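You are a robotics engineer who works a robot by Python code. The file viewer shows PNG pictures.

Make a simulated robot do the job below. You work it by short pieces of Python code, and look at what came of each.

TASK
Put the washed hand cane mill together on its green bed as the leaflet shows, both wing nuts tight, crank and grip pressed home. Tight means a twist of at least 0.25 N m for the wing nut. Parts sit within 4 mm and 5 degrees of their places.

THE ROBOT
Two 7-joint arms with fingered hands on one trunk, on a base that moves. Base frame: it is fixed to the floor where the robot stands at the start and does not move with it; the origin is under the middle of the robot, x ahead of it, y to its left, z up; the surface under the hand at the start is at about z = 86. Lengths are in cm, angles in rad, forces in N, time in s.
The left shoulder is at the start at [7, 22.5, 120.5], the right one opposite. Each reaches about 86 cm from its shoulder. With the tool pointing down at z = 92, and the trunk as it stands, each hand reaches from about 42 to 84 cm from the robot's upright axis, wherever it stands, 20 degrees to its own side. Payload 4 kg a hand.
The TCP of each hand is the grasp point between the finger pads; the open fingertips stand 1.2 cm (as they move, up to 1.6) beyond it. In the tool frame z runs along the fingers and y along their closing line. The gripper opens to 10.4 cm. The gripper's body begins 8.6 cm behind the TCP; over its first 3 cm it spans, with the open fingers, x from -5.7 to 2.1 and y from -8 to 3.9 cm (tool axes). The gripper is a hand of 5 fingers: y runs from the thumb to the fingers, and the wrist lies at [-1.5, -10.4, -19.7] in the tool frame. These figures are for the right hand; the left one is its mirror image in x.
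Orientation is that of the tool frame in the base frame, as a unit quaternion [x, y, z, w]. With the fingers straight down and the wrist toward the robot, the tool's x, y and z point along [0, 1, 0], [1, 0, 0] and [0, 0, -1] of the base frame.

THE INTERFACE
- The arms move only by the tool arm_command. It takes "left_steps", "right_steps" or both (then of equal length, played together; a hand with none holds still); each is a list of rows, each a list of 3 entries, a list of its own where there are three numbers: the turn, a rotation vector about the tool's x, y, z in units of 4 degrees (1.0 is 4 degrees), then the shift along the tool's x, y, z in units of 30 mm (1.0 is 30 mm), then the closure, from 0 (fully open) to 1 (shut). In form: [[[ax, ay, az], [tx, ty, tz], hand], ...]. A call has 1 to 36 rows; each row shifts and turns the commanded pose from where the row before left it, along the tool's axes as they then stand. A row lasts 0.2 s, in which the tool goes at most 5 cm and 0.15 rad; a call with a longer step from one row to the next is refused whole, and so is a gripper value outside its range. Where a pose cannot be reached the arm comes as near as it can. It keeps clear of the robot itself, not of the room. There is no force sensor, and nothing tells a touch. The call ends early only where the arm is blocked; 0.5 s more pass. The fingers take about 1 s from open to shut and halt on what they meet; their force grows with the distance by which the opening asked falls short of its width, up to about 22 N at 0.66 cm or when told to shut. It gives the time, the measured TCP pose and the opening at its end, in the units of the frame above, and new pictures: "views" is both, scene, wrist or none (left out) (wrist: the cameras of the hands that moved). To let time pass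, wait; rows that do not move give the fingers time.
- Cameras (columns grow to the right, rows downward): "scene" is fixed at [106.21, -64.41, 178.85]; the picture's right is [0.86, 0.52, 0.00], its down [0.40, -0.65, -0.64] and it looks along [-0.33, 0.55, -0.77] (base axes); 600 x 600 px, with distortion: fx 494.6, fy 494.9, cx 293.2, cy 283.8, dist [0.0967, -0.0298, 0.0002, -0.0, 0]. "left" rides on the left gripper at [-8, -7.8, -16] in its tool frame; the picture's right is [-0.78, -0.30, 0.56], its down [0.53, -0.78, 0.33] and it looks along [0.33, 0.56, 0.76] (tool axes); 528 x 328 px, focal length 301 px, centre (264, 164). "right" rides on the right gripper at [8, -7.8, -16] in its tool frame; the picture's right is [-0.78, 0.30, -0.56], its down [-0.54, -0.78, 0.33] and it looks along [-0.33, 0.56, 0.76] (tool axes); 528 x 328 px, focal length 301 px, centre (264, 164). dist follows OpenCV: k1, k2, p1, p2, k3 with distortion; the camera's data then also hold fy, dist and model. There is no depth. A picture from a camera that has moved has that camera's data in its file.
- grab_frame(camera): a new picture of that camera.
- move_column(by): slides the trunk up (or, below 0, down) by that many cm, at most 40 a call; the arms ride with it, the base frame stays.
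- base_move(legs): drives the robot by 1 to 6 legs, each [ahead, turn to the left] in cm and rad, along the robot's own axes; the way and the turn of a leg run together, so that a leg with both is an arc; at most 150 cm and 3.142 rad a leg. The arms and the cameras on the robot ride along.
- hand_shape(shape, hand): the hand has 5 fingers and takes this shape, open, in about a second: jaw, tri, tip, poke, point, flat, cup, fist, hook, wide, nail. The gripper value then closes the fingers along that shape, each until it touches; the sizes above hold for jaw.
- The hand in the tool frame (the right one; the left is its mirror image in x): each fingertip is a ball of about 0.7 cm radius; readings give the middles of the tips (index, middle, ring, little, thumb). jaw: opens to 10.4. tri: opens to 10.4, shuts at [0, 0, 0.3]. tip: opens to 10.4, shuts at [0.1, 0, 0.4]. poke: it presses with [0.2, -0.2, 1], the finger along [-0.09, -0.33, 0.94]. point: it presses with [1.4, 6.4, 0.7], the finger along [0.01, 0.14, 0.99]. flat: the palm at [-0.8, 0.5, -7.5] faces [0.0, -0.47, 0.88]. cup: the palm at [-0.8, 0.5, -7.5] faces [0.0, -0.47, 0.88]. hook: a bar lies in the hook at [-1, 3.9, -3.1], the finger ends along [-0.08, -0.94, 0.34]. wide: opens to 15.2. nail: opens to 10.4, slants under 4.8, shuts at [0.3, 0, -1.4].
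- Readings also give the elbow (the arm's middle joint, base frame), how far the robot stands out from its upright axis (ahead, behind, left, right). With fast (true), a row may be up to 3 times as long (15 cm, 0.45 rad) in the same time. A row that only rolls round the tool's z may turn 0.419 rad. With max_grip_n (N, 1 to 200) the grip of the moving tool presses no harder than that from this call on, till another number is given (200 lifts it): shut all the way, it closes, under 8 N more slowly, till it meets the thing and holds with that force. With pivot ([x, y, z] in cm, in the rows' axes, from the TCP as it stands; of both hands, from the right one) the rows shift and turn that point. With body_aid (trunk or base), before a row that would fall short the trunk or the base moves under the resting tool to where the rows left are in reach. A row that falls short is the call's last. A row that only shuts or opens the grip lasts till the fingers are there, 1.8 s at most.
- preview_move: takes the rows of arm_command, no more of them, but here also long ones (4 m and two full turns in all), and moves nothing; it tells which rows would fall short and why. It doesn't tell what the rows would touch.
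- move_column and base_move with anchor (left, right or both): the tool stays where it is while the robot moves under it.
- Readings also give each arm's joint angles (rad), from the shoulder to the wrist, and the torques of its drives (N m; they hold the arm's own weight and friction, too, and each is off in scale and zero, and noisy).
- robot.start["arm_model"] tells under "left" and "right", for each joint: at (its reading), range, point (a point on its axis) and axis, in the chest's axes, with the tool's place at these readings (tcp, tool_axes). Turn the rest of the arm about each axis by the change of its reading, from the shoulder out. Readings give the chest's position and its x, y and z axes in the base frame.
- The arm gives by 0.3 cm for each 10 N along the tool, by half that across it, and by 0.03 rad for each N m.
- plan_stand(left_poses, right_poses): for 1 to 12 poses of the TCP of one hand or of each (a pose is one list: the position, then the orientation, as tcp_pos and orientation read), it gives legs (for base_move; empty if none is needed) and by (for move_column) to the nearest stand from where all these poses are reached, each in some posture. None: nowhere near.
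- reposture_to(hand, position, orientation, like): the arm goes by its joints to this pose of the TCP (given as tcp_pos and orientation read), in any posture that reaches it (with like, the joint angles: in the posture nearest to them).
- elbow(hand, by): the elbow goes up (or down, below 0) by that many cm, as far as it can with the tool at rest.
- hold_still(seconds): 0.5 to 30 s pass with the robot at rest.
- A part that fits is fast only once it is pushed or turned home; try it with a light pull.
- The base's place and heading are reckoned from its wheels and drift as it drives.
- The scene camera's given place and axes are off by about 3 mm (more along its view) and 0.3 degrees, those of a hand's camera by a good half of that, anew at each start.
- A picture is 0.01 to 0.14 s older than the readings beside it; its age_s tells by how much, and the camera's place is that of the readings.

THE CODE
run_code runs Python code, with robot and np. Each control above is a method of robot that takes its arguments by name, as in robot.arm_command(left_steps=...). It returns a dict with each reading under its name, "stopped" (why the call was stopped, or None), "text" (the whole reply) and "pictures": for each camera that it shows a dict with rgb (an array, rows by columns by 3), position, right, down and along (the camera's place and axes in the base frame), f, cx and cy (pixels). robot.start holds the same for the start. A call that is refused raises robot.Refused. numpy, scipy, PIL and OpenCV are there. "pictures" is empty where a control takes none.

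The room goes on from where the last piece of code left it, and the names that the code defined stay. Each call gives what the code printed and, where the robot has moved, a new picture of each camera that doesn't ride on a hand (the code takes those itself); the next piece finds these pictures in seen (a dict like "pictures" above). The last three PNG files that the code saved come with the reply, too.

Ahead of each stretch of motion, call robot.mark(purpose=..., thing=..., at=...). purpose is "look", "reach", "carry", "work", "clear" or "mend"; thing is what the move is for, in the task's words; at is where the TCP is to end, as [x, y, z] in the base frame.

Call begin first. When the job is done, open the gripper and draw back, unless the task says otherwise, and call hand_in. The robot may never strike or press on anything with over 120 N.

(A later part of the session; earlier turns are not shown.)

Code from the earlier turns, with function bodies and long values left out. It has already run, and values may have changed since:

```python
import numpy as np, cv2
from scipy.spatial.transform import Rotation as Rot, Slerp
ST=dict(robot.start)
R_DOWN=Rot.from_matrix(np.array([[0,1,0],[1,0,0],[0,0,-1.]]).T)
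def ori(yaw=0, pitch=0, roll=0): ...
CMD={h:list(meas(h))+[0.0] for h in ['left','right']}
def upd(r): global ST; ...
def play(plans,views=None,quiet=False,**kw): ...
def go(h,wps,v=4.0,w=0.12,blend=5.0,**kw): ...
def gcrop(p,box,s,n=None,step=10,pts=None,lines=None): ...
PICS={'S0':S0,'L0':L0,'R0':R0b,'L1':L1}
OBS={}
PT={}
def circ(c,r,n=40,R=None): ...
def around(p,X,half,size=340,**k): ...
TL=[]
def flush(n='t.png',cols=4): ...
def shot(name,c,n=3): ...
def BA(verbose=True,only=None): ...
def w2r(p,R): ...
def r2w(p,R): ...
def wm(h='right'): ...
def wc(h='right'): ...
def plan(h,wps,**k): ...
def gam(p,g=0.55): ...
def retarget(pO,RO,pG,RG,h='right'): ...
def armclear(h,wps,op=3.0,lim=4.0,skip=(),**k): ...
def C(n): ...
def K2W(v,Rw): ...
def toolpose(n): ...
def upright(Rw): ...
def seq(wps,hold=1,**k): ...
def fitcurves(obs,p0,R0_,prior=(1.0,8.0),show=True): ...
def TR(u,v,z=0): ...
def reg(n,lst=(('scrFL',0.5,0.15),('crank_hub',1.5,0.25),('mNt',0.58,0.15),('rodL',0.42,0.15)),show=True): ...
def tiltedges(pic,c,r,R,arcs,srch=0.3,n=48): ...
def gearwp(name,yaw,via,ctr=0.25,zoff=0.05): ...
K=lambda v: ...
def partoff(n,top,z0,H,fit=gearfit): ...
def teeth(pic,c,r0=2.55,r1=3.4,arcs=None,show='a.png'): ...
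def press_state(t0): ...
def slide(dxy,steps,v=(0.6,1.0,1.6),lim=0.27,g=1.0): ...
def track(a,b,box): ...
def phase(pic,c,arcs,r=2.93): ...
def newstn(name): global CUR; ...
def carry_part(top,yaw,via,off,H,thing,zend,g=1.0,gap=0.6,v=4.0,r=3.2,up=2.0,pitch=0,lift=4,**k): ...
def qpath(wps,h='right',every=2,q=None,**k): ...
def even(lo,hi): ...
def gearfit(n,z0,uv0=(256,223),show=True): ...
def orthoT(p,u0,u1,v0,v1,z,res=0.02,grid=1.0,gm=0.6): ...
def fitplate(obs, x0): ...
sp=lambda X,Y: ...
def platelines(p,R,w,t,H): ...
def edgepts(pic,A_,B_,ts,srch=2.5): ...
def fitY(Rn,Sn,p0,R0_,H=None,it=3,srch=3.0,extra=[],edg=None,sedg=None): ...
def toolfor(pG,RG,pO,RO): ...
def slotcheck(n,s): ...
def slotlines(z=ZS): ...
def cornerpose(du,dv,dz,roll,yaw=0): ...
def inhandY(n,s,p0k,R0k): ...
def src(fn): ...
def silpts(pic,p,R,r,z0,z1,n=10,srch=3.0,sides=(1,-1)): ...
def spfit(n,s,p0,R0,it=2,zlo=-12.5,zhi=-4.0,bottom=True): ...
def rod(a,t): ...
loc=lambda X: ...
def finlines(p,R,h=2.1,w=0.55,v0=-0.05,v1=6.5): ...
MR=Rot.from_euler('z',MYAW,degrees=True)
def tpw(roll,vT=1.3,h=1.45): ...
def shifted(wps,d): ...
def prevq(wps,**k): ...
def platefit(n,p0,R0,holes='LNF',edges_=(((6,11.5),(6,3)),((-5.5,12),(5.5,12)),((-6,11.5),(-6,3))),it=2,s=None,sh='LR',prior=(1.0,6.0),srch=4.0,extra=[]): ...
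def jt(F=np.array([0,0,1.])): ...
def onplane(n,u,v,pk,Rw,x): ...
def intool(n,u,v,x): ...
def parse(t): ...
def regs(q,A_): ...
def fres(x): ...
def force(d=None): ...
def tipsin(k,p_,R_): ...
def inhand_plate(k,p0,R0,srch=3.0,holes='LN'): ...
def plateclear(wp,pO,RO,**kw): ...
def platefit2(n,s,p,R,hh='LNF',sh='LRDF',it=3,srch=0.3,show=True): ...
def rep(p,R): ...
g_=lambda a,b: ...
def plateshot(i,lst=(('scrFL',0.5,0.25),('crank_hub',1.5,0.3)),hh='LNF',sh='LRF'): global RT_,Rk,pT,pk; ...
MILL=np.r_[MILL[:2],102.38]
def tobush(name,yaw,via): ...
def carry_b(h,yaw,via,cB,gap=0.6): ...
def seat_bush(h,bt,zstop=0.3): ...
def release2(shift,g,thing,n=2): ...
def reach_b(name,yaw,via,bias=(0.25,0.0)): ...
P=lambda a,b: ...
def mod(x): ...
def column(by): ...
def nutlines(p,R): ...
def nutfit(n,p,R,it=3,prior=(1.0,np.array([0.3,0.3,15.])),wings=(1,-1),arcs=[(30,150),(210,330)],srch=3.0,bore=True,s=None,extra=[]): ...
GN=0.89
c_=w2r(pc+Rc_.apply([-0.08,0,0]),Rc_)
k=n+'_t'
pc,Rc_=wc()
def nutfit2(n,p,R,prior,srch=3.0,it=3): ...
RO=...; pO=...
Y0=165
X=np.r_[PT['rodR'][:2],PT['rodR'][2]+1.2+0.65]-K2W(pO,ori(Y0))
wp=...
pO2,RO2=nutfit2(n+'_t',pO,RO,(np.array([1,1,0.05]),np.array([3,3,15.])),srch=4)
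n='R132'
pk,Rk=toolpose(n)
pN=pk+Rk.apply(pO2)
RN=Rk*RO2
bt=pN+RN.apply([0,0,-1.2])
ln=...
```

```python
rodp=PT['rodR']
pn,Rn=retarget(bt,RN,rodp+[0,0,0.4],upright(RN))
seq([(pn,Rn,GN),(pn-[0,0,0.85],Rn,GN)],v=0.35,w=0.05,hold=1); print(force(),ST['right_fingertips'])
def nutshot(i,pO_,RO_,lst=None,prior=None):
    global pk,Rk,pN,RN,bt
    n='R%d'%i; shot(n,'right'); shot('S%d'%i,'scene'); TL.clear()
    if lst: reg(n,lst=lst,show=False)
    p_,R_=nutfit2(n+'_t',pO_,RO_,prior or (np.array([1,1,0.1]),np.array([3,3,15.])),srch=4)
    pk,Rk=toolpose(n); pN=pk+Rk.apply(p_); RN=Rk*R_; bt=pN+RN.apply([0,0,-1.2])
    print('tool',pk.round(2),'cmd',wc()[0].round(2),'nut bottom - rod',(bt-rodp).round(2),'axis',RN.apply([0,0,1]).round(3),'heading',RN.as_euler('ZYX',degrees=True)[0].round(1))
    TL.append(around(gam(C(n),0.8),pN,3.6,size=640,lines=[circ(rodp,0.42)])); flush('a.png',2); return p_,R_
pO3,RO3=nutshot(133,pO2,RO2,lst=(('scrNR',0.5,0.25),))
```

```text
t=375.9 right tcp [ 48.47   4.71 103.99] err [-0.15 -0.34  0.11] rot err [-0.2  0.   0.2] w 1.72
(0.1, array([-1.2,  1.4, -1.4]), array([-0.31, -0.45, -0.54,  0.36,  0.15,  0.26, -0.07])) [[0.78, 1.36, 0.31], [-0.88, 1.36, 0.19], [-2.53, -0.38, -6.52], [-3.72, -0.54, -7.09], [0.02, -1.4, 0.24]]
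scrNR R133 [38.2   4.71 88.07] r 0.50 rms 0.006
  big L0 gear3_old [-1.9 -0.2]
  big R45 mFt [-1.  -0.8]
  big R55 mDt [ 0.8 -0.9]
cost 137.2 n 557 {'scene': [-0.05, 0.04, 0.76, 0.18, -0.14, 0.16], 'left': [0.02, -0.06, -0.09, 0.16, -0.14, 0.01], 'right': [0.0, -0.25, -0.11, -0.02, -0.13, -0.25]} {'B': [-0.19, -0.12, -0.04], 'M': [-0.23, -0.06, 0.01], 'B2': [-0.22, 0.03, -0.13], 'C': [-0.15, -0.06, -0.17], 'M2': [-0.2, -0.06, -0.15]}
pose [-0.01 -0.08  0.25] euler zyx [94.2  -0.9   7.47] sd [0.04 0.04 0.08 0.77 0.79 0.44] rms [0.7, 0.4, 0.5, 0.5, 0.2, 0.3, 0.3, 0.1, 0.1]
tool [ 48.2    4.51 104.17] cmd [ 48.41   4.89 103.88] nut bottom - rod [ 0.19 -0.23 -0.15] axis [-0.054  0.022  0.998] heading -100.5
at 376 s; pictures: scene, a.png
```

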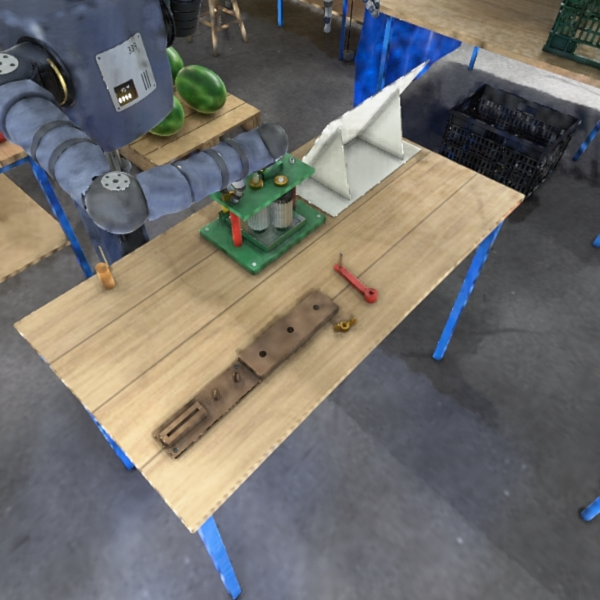

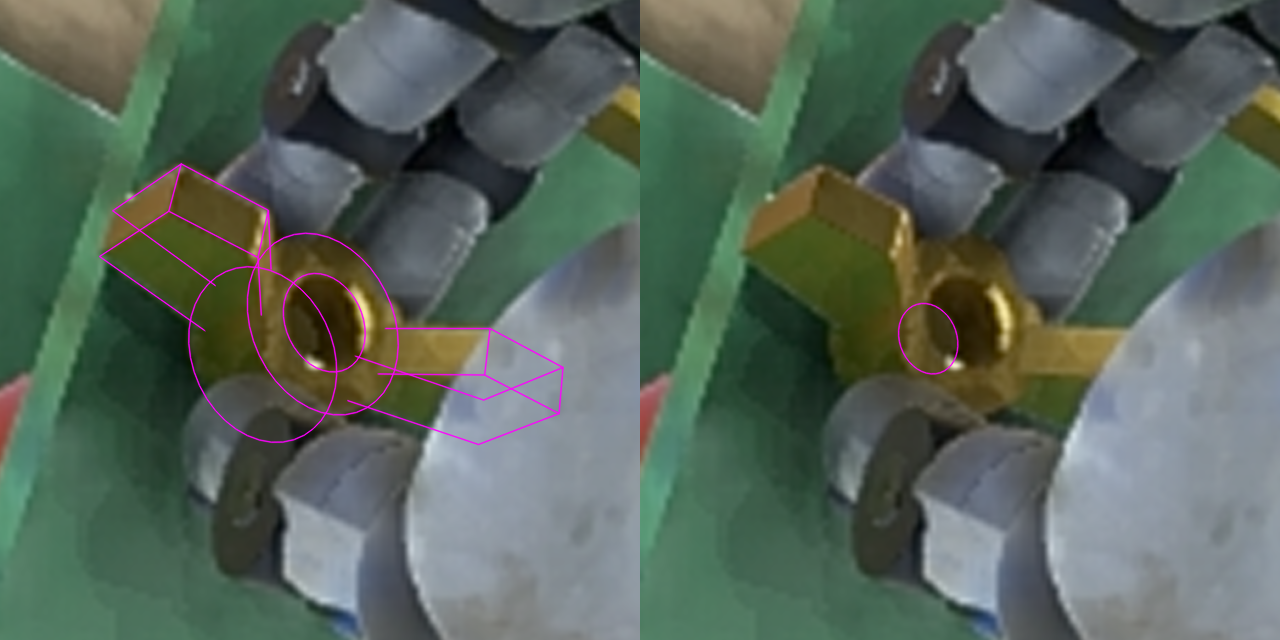

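```python
pn,Rn=retarget(bt,RN,bt+[-0.08,0.22,0.0],upright(RN))
seq([(pn,Rn,GN),(pn-[0,0,0.3],Rn,GN)],v=0.25,w=0.04,hold=1); print(force(),ST['right_fingertips'])
pO4,RO4=nutshot(134,pO3,RO3,lst=(('scrNR',0.5,0.25),))
ln=[circ(PT['rodR'],0.42),circ(np.r_[PT['rodR'][:2],102.38],0.55),circ(np.r_[PT['rodR'][:2],87.97],1.05),circ(PT['scrNR'],0.5)]+finlines(MILL,MR)[2:3]
gcrop(gam(C('R134'),0.7),(150,145,300,295),6,'b.png',lines=ln,step=None)
gcrop(gam(C('S134'),0.8),(210,170,255,215),16,'c.png',lines=ln[:2],step=None)
```

```text
t=377.2 right tcp [ 48.62   4.82 104.01] err [ 0.05 -0.44  0.43] rot err [-0.1 -0.4  0.2] w 1.66
(-2.1, array([-2.2,  4.7, -5.2]), array([-2.39, -1.72, -0.89,  0.03,  0.05,  0.91, -0.23])) [[0.78, 1.36, 0.31], [-0.83, 1.34, 0.2], [-2.53, -0.38, -6.52], [-3.72, -0.54, -7.09], [0.02, -1.4, 0.24]]
scrNR R134 [38.35  4.77 88.05] r 0.49 rms 0.007
  big L0 gear3_old [-1.9 -0.2]
  big R45 mFt [-1.  -0.8]
  big R55 mDt [ 0.8 -0.9]
cost 137.9 n 559 {'scene': [-0.05, 0.04, 0.76, 0.19, -0.14, 0.16], 'left': [0.02, -0.06, -0.08, 0.15, -0.14, 0.01], 'right': [0.0, -0.26, -0.1, -0.02, -0.13, -0.25]} {'B': [-0.19, -0.12, -0.04], 'M': [-0.23, -0.06, 0.0], 'B2': [-0.23, 0.03, -0.14], 'C': [-0.15, -0.06, -0.17], 'M2': [-0.21, -0.06, -0.15]}
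pose [-0.08  0.01  0.46] euler zyx [94.5  -2.09 10.31] sd [0.04 0.04 0.08 0.77 0.79 0.44] rms [0.7, 0.4, 0.7, 0.6, 0.5, 0.3, 0.3, 0.4, 0.6]
tool [ 48.23   4.52 104.06] cmd [ 48.37   5.1  103.58] nut bottom - rod [ 0.29 -0.35 -0.06] axis [-0.054  0.029  0.998] heading -100.2
at 377 s; pictures: scene, a.png, b.png, c.png
```

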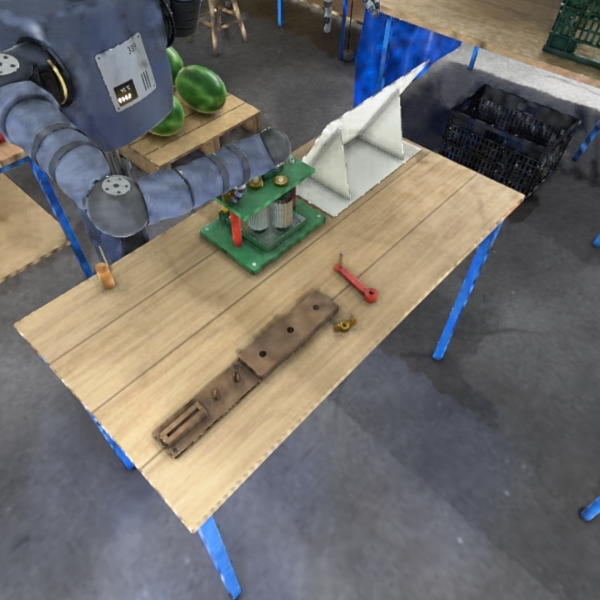

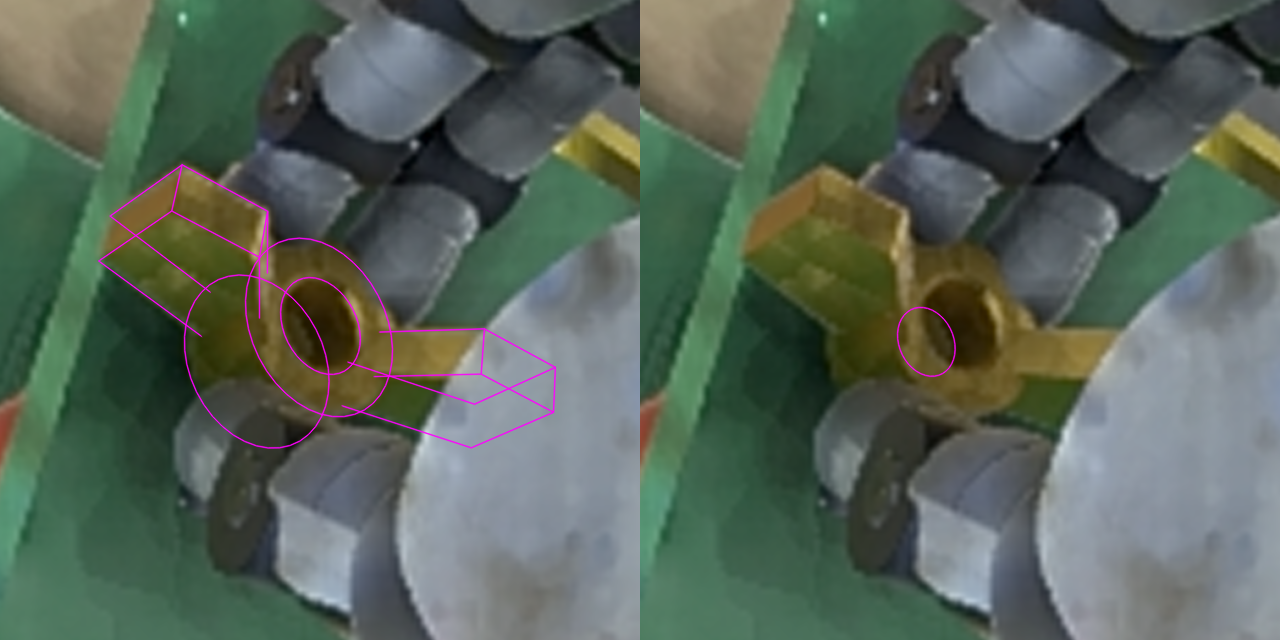

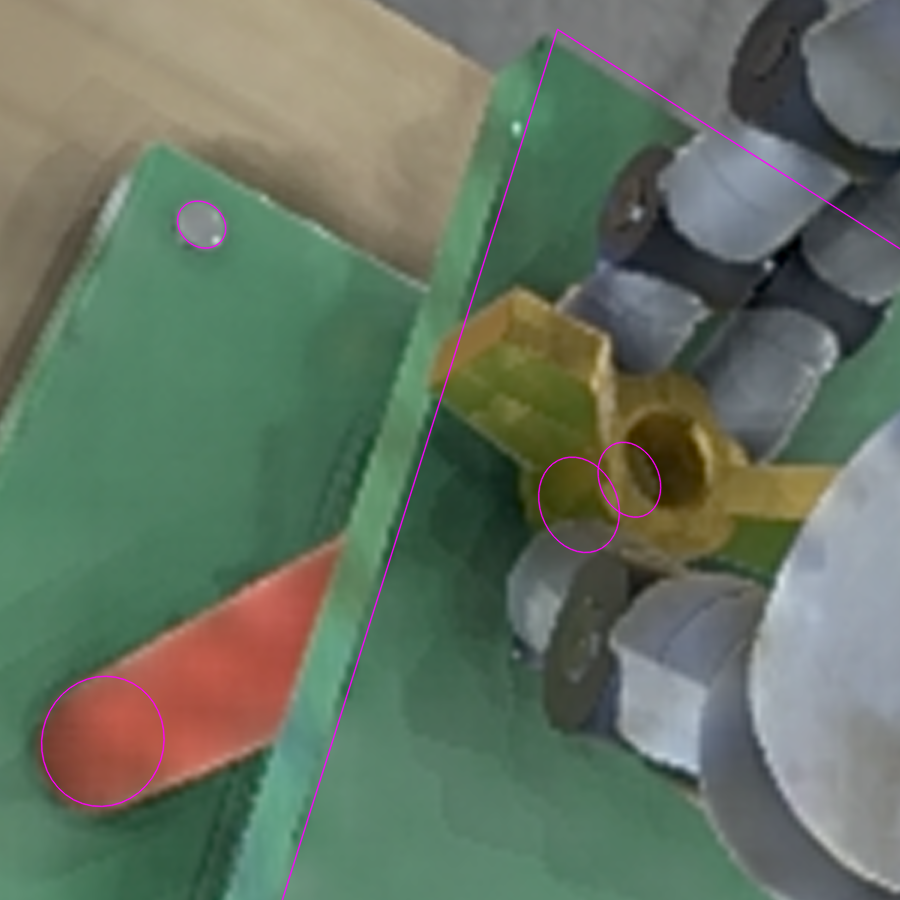

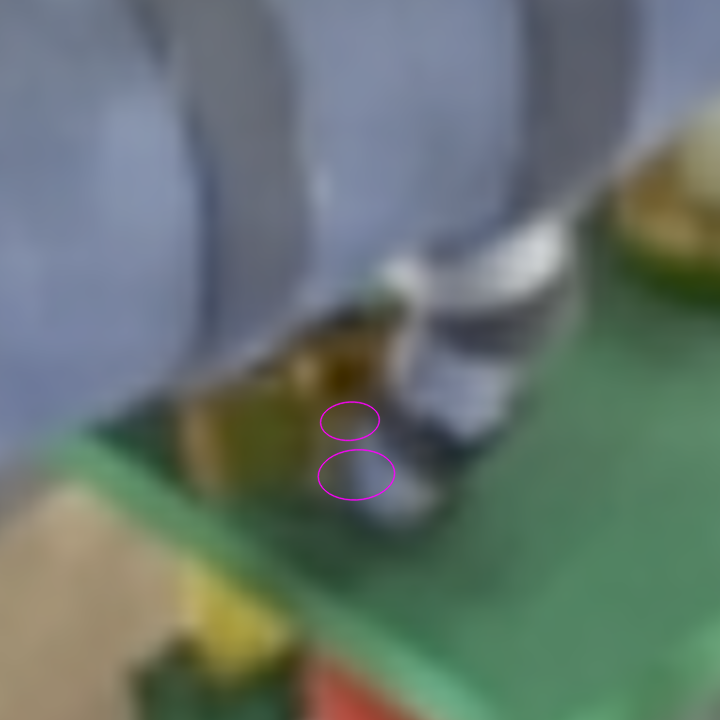

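```python
pOk=np.array([0.03,-0.1,0.2])
def axcmd(yaw,rd): return PT[rd][:2]+np.array([0.32*(yaw-10)/155,0.17])
def twistwp(y0,y1,z0,z1,p0,p1,g,rd,step=15):
    out=[]; m=max(1,int(round(abs(y1-y0)/step)))
    for f in np.linspace(0,1,m+1)[1:]:
        y=y0+(y1-y0)*f; R=ori(y,p0+(p1-p0)*min(1,2*f)); out.append((np.r_[axcmd(y,rd)-K2W(pOk,R)[:2],z0+(z1-z0)*f],R,g))
    return out
def playwp(wps,**k):
    """one row per waypoint"""
    return play({'right':[tuple(w2r(w[0],w[1]))+(w[2],) for w in wps]},**k)
print((wc()[1]*R_DOWN.inv()).as_euler('ZYX',degrees=True))
def ease(n): 
    t=np.linspace(0,1,n+1)[1:]; a=2.0/n; v=np.minimum(1,np.minimum((t-0.5/n)/a,(1-t+0.5/n)/a)); return np.cumsum(v)/v.sum()
def twist(y0,y1,z0,z1,p0,p1,g,rd,rate=7.5,**k):
    n=int(np.ceil(abs(y1-y0)/rate))+2; wps=[]
    for f in ease(n):
        y=y0+(y1-y0)*f; R=ori(y,p0+(p1-p0)*min(1,2*f)); wps.append((np.r_[axcmd(y,rd)-K2W(pOk,R)[:2],z0+(z1-z0)*f],R,g))
    return playwp(wps,**k)
robot.mark(purpose='work',thing='wing nut',at=[float(rodp[0]),float(rodp[1]),103.8])
twist(165,75,103.8,103.72,7,2,GN,'rodR',rate=7); print(force(),ST['right_fingertips'],ST['right_joint angles'])
n='R135'; shot(n,'right'); shot('S135','scene')
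gcrop(gam(C(n),0.7),(0,0,528,328),2.2,'b.png',lines=[circ(PT[k],0.5) for k in ('mNt','mFt','mDt','rodL','rodR','scrNR','scrFR')],step=None)
gcrop(gam(C('S135'),0.8),(210,170,255,215),16,'c.png',lines=ln[:2],step=None)
```

```text
[165.04091519  -7.46324136  -0.45097692]
t=380.5 right tcp [ 48.33   5.   104.01] err [-0.04 -0.11  0.29] rot err [ 0.5 -0.1  0.6] w 1.68
(-3.0, array([-0.1,  0.2, -3.2]), array([-1.49,  0.09, -0.76, -0.19,  0.06, -0.32, -0.  ])) [[0.85, 1.14, 0.31], [-0.95, 1.42, 0.21], [-2.53, -0.38, -6.52], [-3.72, -0.54, -7.09], [0.02, -1.4, 0.24]] [1.532, 0.665, -1.806, 2.293, 1.073, -0.757, 0.476]
at 380 s; pictures: scene, b.png, c.png
```

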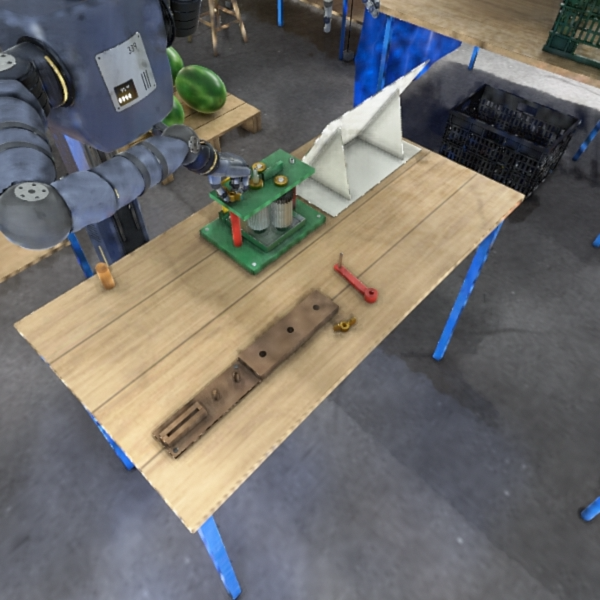

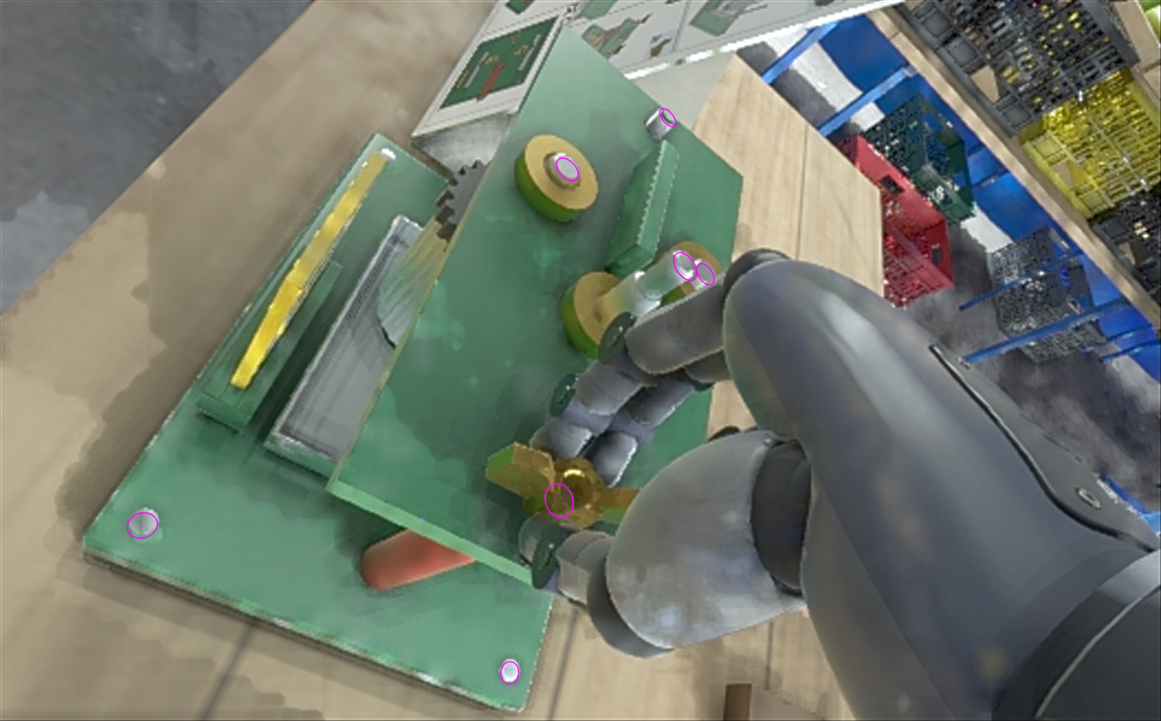

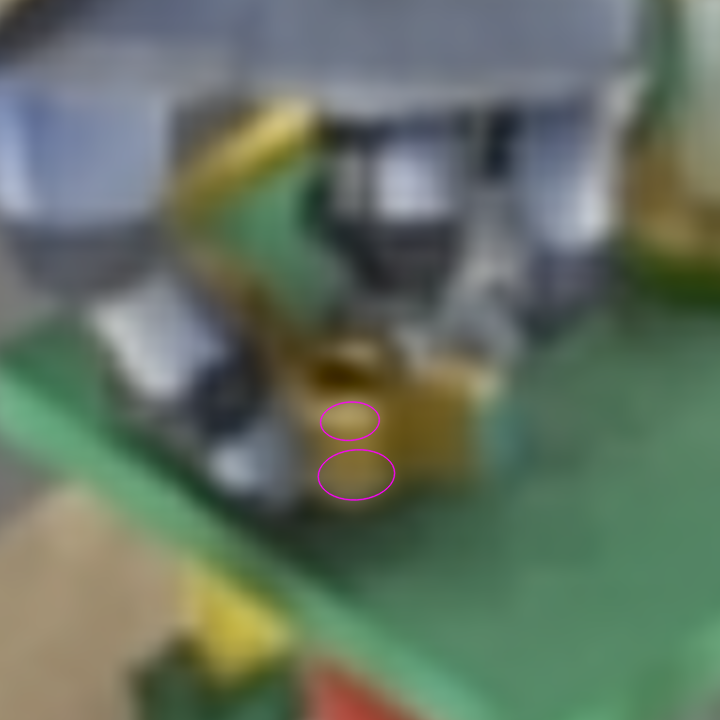

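```python
def nutz(n,rd,z0,h0,fit=nutfit2,**k):
    p,R=fit(n,np.r_[PT[rd][:2],z0],Rot.from_euler('z',h0,degrees=True),(np.array([0.03,0.03,1]),np.array([0.2,0.2,15.])),**k)
    print('base above plate %.2f heading %.1f'%(p[2]-1.2-102.38,R.as_euler('ZYX',degrees=True)[0])); return p[2],R.as_euler('ZYX',degrees=True)[0]
reg('R135',lst=(('scrNR',0.5,0.25),('scrFR',0.5,0.25),('mNt',0.58,0.15),('rodL',0.42,0.15)),show=False); TL.clear()
z_,h_=nutz('R135','rodR',104.2,175)
twist(75,-12,103.72,103.64,2,2,GN,'rodR',rate=7); print(force(),ST['right_fingertips'],ST['right_joint angles'])
n='R136'; shot(n,'right'); shot('S136','scene')
keep=list(TL); reg(n,lst=(('mFt',0.58,0.2),('mNt',0.58,0.2),('rodL',0.42,0.15),('crank_hub',1.5,0.3)),show=False); TL.extend(keep)
z_,h_=nutz(n,'rodR',104.1,88); flush('a.png',2)
gcrop(gam(C(n),0.7),(0,0,528,328),2.2,'b.png',lines=[circ(PT[k],0.5) for k in ('mNt','mFt','mDt','rodL','rodR','scrNR','scrFR')],step=None)
```

```text
scrNR R135 [38.25  5.   88.04] r 0.50 rms 0.005
scrFR R135 [55.56  1.2  88.04] r 0.51 rms 0.007
mNt R135 [ 47.12  17.69 103.55] r 0.54 rms 0.015
rodL R135 [ 52.4   24.33 103.36] r 0.42 rms 0.008
  big L0 gear3_old [-1.9 -0.2]
  big R45 mFt [-1.  -0.8]
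  big R55 mDt [ 0.8 -0.9]
cost 144.1 n 567 {'scene': [-0.05, 0.05, 0.76, 0.18, -0.15, 0.16], 'left': [0.02, -0.06, -0.09, 0.16, -0.14, 0.0], 'right': [0.0, -0.24, -0.1, -0.04, -0.13, -0.26]} {'B': [-0.18, -0.12, -0.03], 'M': [-0.23, -0.06, 0.0], 'B2': [-0.22, 0.03, -0.13], 'C': [-0.15, -0.05, -0.18], 'M2': [-0.2, -0.06, -0.15]}
pose [ 48.11   4.72 104.31] euler zyx [ 1.7683e+02 -2.0000e-02  2.8000e-01] sd [0.02 0.02 0.04 0.2  0.19 0.33] rms [0.7, 0.6, 0.5, 0.4, 0.2, 0.6, 1.2, 0.8, 0.2]
base above plate 0.73 heading 176.8
t=384.1 right tcp [ 48.32   5.17 103.96] err [ 0.04 -0.04  0.32] rot err [ 0.1 -0.2  0.1] w 1.68
(-9.6, array([-4. , -2.8, -4.2]), array([-2.82, -0.1 , -1.62,  0.61,  1.4 ,  0.04, -0.11])) [[0.8, 1.34, 0.32], [-0.95, 1.42, 0.21], [-2.53, -0.38, -6.52], [-3.72, -0.54, -7.09], [0.1, -1.35, 0.22]] [1.391, 0.148, -1.731, 2.293, 0.798, -2.021, 2.25]
mFt R136 [ 54.22  15.97 103.54] r 0.57 rms 0.011
mNt R136 [ 47.08  17.5  103.55] r 0.58 rms 0.005
rodL R136 [ 52.34  24.23 103.33] r 0.35 rms 0.021
crank_hub R136 [83.87  8.09 87.89] r 1.50 rms 0.015
  big L0 gear3_old [-1.9 -0.2]
  big R45 mFt [-1.  -0.8]
  big R55 mDt [ 0.8 -0.8]
cost 148.4 n 575 {'scene': [-0.06, 0.04, 0.77, 0.18, -0.15, 0.15], 'left': [0.02, -0.07, -0.08, 0.16, -0.14, -0.01], 'right': [-0.0, -0.24, -0.11, -0.04, -0.13, -0.27]} {'B': [-0.18, -0.11, -0.04], 'M': [-0.22, -0.06, 0.0], 'B2': [-0.21, 0.03, -0.13], 'C': [-0.14, -0.05, -0.18], 'M2': [-0.2, -0.05, -0.16]}
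pose [ 48.12   4.87 104.23] euler zyx [86.69  0.12  0.12] sd [0.02 0.02 0.04 0.19 0.2  0.34] rms [0.7, 0.7, 0.2, 0.7, 0.3, 0.2, 1.2, 0.9, 0.7]
base above plate 0.65 heading 86.7
at 384 s; pictures: scene, a.png, b.png
```

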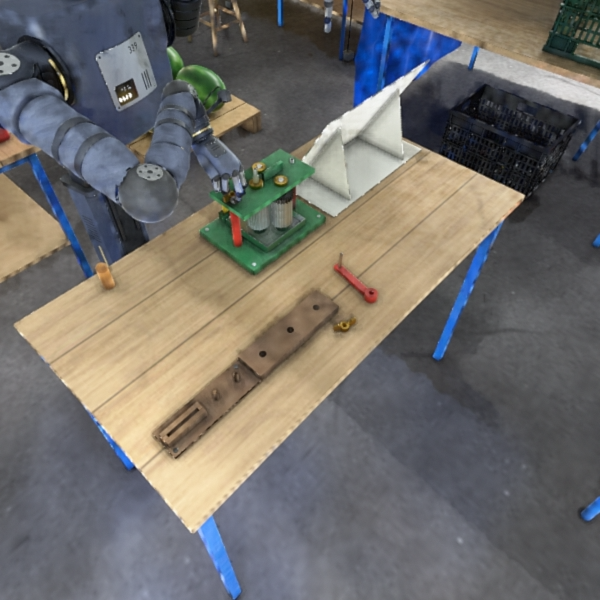

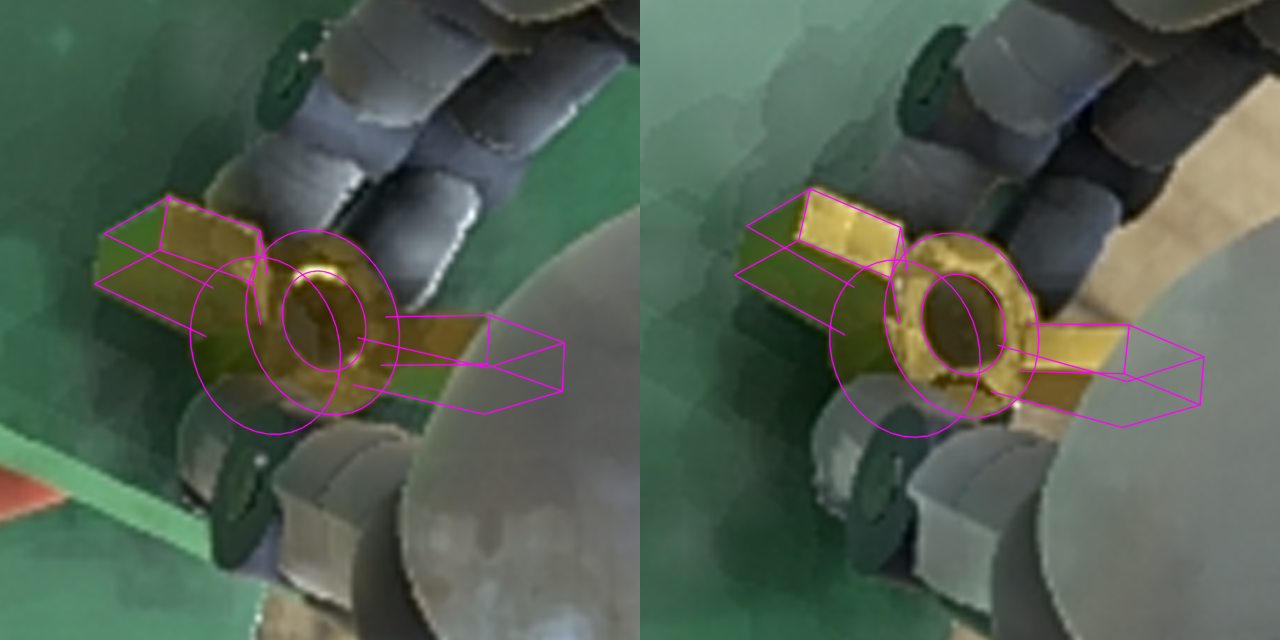

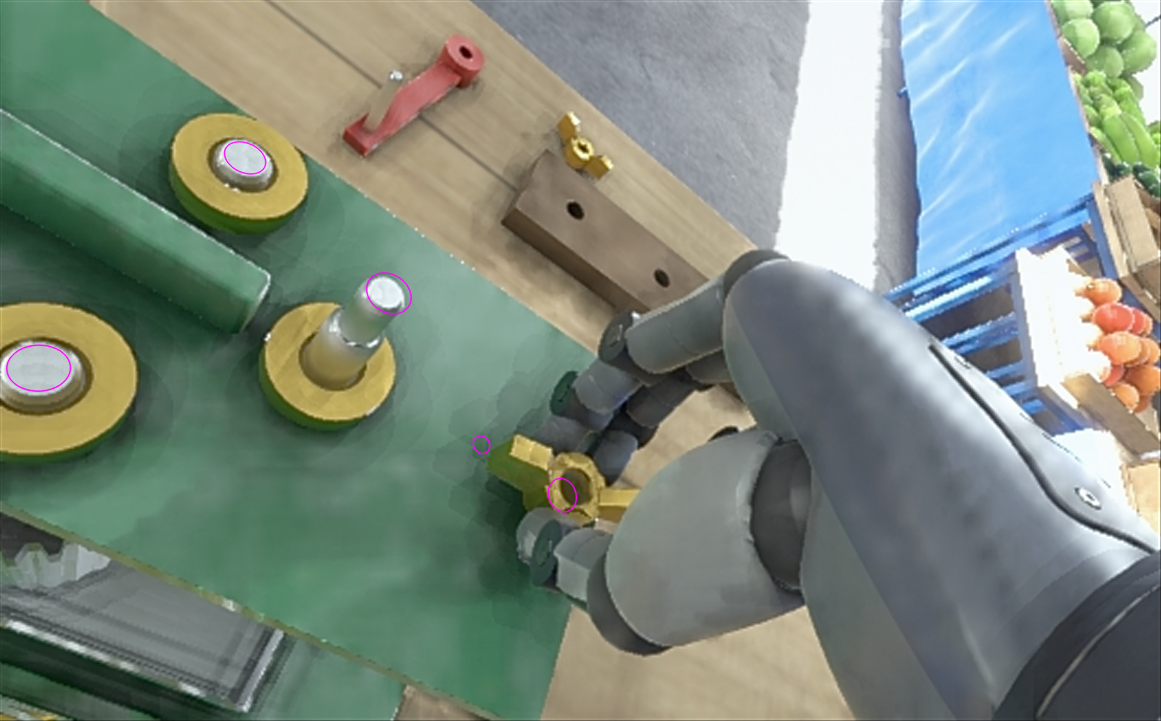

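```python
OBS['rodL'].pop('R136',None); BA(verbose=False)
release2([0,0,0.25],0.72,'wing nut'); print(ST['right_grip_width'])
HW=h_; YS=85
pc,Rc_=wc(); ang=np.radians(HW+180+50); st=np.r_[rodp[:2]+2.2*np.array([np.cos(ang),np.sin(ang)]),107.6]
robot.mark(purpose='reach',thing='wing nut',at=[float(st[0]),float(st[1]),104.6])
wp=[(pc+[0,0,3.2],Rc_,0.72,1.5),(st+[0,-1.0,0.5],ori(YS,0),0.5,3.0)]
armclear('right',wp,op=4,blend=1.5,skip=('plate','rodR','spR')); s=prevq(wp,blend=1.5); print(s)
if s=='ok':
    go('right',wp,blend=1.5,w=0.14)
    n='R137'; shot(n,'right'); shot('S137','scene')
    gcrop(gam(C(n),0.7),(0,0,528,328),2.2,'b.png',lines=[circ(PT[k],0.5) for k in ('mNt','mFt','mDt','rodL','rodR','scrNR','scrFR')],step=None)
```

```text
big L0 gear3_old [-1.9 -0.2]
  big R45 mFt [-0.9 -0.8]
  big R55 mDt [ 0.8 -0.9]
cost 145.8 n 573 {'scene': [-0.06, 0.05, 0.76, 0.18, -0.15, 0.15], 'left': [0.02, -0.06, -0.09, 0.15, -0.14, -0.0], 'right': [-0.0, -0.24, -0.11, -0.04, -0.14, -0.27]} {'B': [-0.18, -0.12, -0.04], 'M': [-0.22, -0.06, 0.01], 'B2': [-0.21, 0.03, -0.13], 'C': [-0.14, -0.05, -0.18], 'M2': [-0.2, -0.05, -0.16]}
t=385.0 right tcp [ 48.25   5.08 104.02] err [-0.03 -0.13  0.13] rot err [ 0.  -0.1  0.2] w 2.88
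2.88
clearance {} | joint margin -0.02 end q [ 1.74  0.71 -1.86  2.22  1.56 -0.71  0.01] elbow [ 46. -38. 135.]
ok
t=389.3 right tcp [ 49.95   2.28 108.28] err [ 0.02 -0.15  0.18] rot err [-0.  -0.1  0.4] w 5.08
at 389 s; pictures: scene, b.png
```

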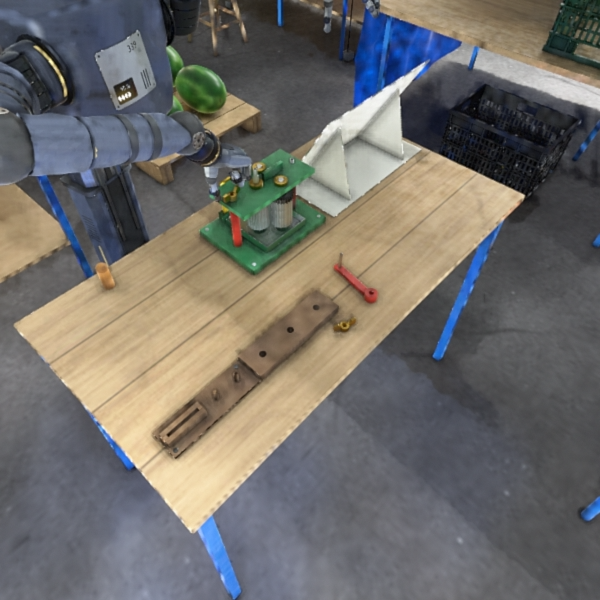

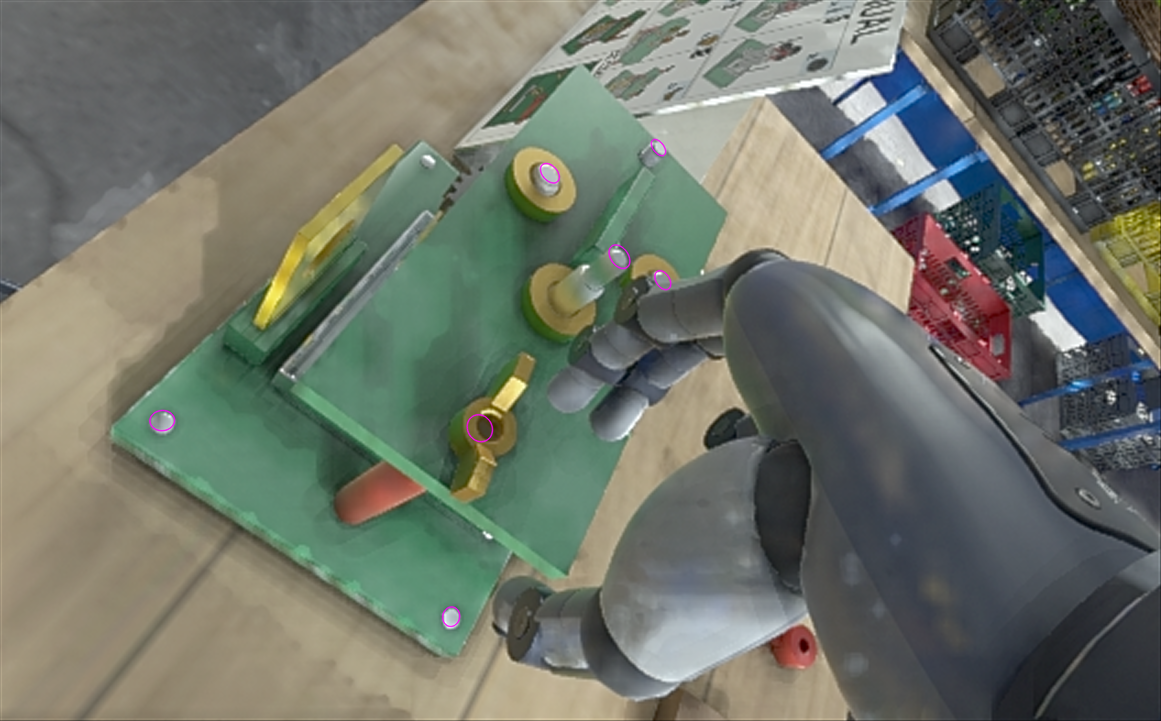

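```python
r=robot.hand_shape(shape='poke',hand='right'); upd(r); CMD['right'][2]=0.0; print(ST['right_fingertips'],ST['right_grip_width'])
n='R138'; shot(n,'right'); shot('S138','scene')
reg(n,lst=(('scrNR',0.5,0.25),('scrFR',0.5,0.25),('mNt',0.58,0.15),('scrNL',0.5,0.2)),show=False)
def nutfit3(n,p,R,prior,srch=3.0,it=3): return nutfit(n,p,R,it=it,prior=prior,srch=srch)
z_,h_=nutz(n,'rodR',104.23,86.7,fit=nutfit3); flush('a.png',1)
pk,Rk=toolpose(n); print(pk.round(2),wc()[0].round(2))
gcrop(gam(C(n+'_t'),0.7),(130,100,400,328),4,'b.png',step=None,pts=R_DOWN.apply(PICS[n]['tips']))
gcrop(gam(C('S138'),0.8),(190,135,270,215),11,'c.png',step=None,pts=pk+(Rk*R_DOWN).apply(PICS[n]['tips']))
```

```text
[[0.22, 0.42, 0.35], [-0.93, -0.36, -4.22], [-2.53, -0.64, -5.17], [-3.73, -0.88, -5.5], [1.24, 0.04, -3.88]] 0.0
scrNR R138 [38.32  4.76 88.05] r 0.49 rms 0.007
scrFR R138 [55.62  0.99 88.04] r 0.50 rms 0.007
mNt R138 [ 47.16  17.43 103.55] r 0.53 rms 0.017
scrNL R138 [43.44 28.27 88.06] r 0.45 rms 0.012
  big L0 gear3_old [-1.9 -0.2]
  big R45 mFt [-0.9 -0.8]
  big R55 mDt [ 0.7 -0.9]
cost 148.6 n 581 {'scene': [-0.07, 0.04, 0.75, 0.18, -0.16, 0.15], 'left': [0.02, -0.06, -0.09, 0.15, -0.13, -0.0], 'right': [0.01, -0.24, -0.11, -0.04, -0.13, -0.28]} {'B': [-0.17, -0.11, -0.04], 'M': [-0.22, -0.05, 0.0], 'B2': [-0.21, 0.03, -0.13], 'C': [-0.15, -0.04, -0.18], 'M2': [-0.2, -0.04, -0.17]}
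pose [ 48.16   4.72 104.24] euler zyx [ 8.701e+01 -8.000e-02 -1.000e-02] sd [0.02 0.02 0.05 0.19 0.19 0.29] rms [0.4, 0.3, 0.2, 0.3, 0.3, 0.3, 0.3, 0.9]
base above plate 0.66 heading 87.0
[ 49.53   2.05 108.29] [ 49.73   2.28 108.1 ]
at 391 s; pictures: scene, a.png, b.png, c.png
```

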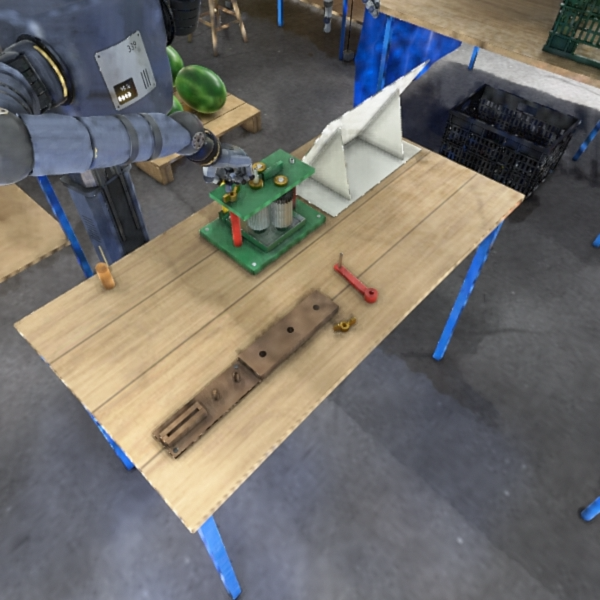

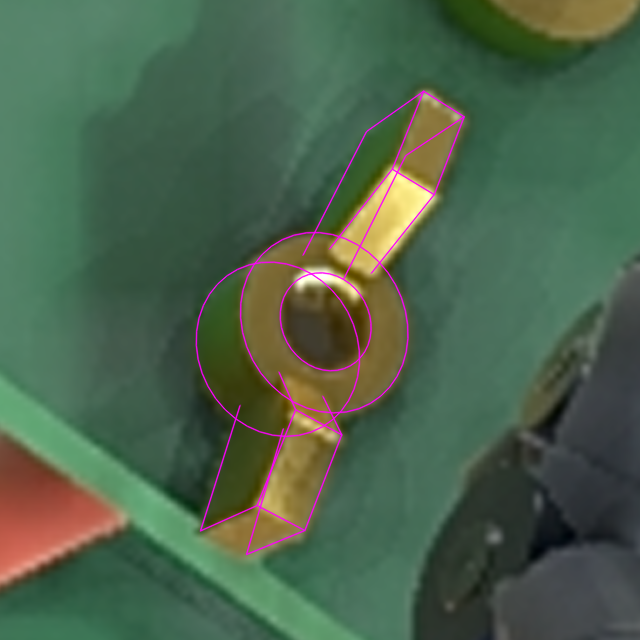

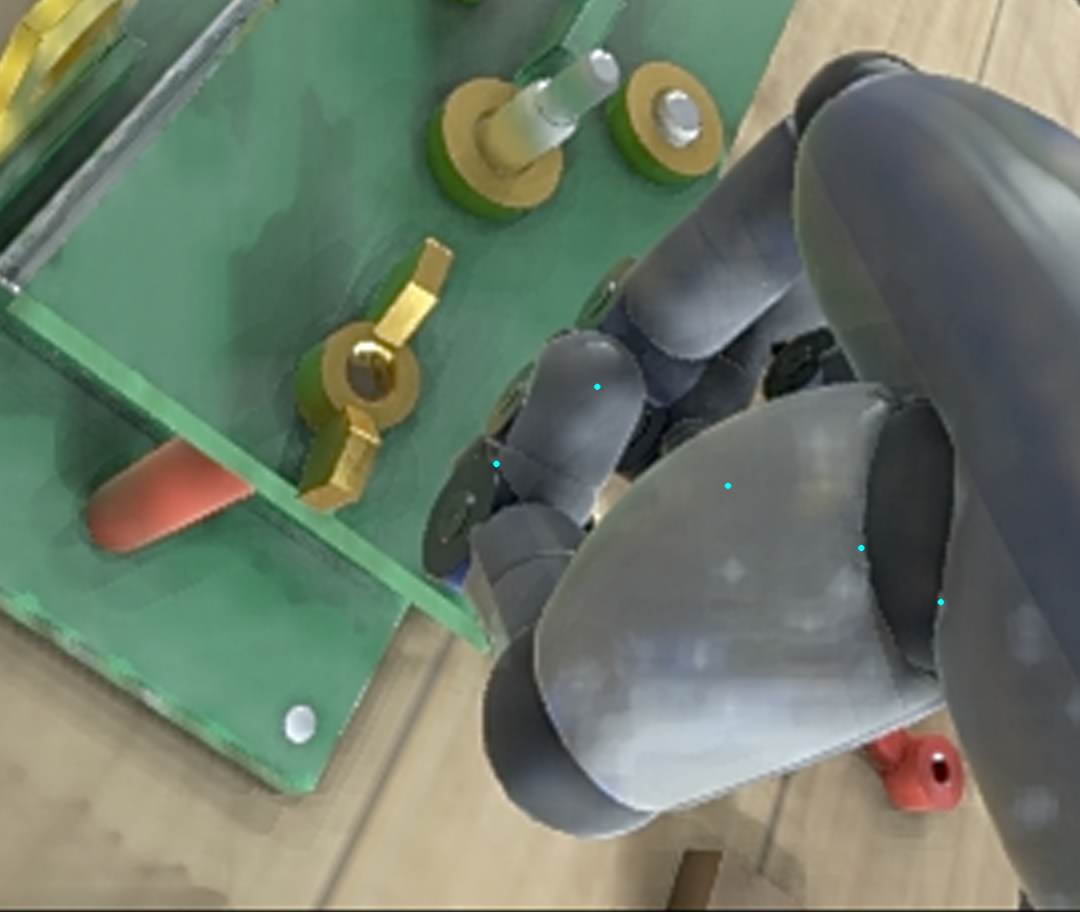

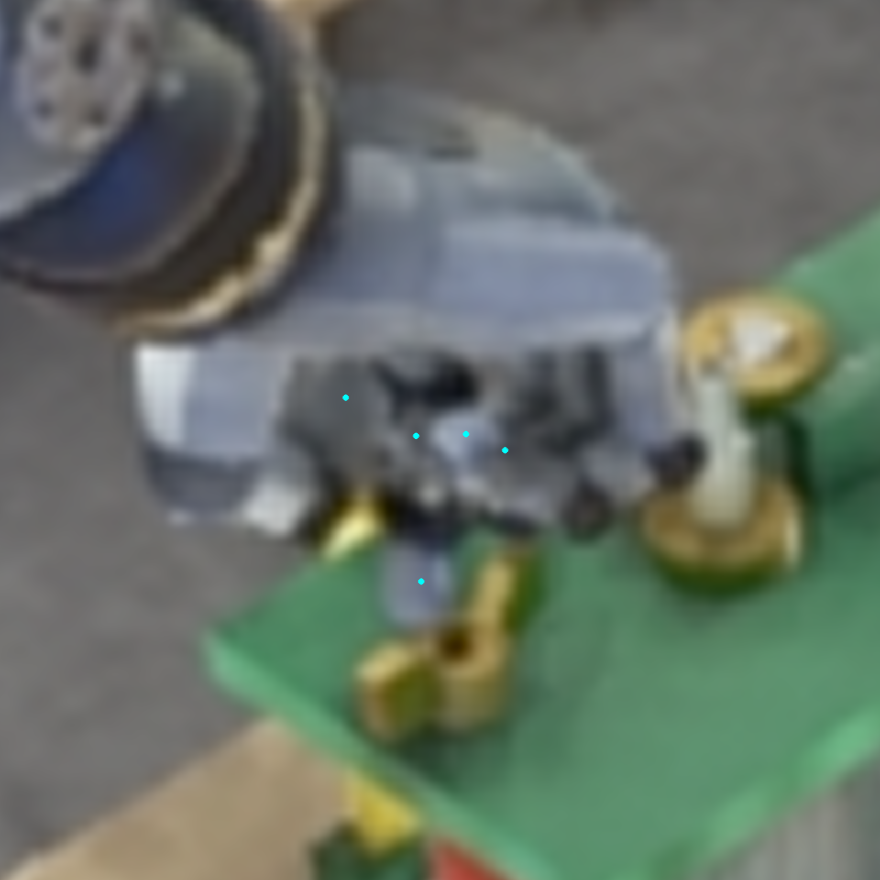

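```python
BALL=np.array([0.22,0.42,0.35]); ERR=pk-wc()[0]; print(ERR.round(2))
def ballpose(rd,ang,z,yaw,rho=2.2,pitch=0):
    R=ori(yaw,pitch); a=np.radians(ang); return (np.r_[PT[rd][:2]+rho*np.array([np.cos(a),np.sin(a)]),z]-R.apply(BALL)-ERR,R,0.0)
def spin(rd,a0,a1,z0,z1,y0,y1=None,rate=22,rho=2.2,pre=[],**k):
    n=int(np.ceil(abs(a1-a0)/rate))+2; y1=y0 if y1 is None else y1
    wps=[ballpose(rd,a0+(a1-a0)*f,z0+(z1-z0)*f,y0+(y1-y0)*f,rho) for f in ease(n)]
    ps=(plan('right',pre,v=1.5,blend=1) if pre else [])+[tuple(w2r(w[0],w[1]))+(0.0,) for w in wps]
    return play({'right':ps},**k)
A0=312; A1=267+26-400
st=ballpose('rodR',A0,104.4,YS)
robot.mark(purpose='work',thing='wing nut',at=[float(x) for x in ballpose('rodR',A1,104.15,YS)[0]])
spin('rodR',A0,A1,104.4,104.15,YS,pre=[(st[0]+[0,0,2.2],st[1],0.0),st])
print(force(),ST['right_fingertips'][0])
n='R139'; shot(n,'right'); shot('S139','scene')
gcrop(gam(C(n),0.7),(0,0,528,328),2.2,'b.png',lines=[circ(PT[k],0.5) for k in ('mNt','mFt','mDt','rodL','rodR','scrNR','scrFR')],step=None)
gcrop(gam(C('S139'),0.8),(200,160,270,225),11,'c.png',step=None)
```

```text
[-0.2  -0.23  0.19]
t=396.6 right tcp [ 47.99   2.39 104.43] err [-0.08 -0.23  0.12] rot err [-0.  -0.1  0.4] w 0.00
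(-0.3, array([-1.5,  0.5, -1.1]), array([-0.94,  0.22, -0.51,  0.47,  0.33,  0.08, -0.03])) [0.34, -0.25, 0.2]
at 397 s; pictures: scene, b.png, c.png
```

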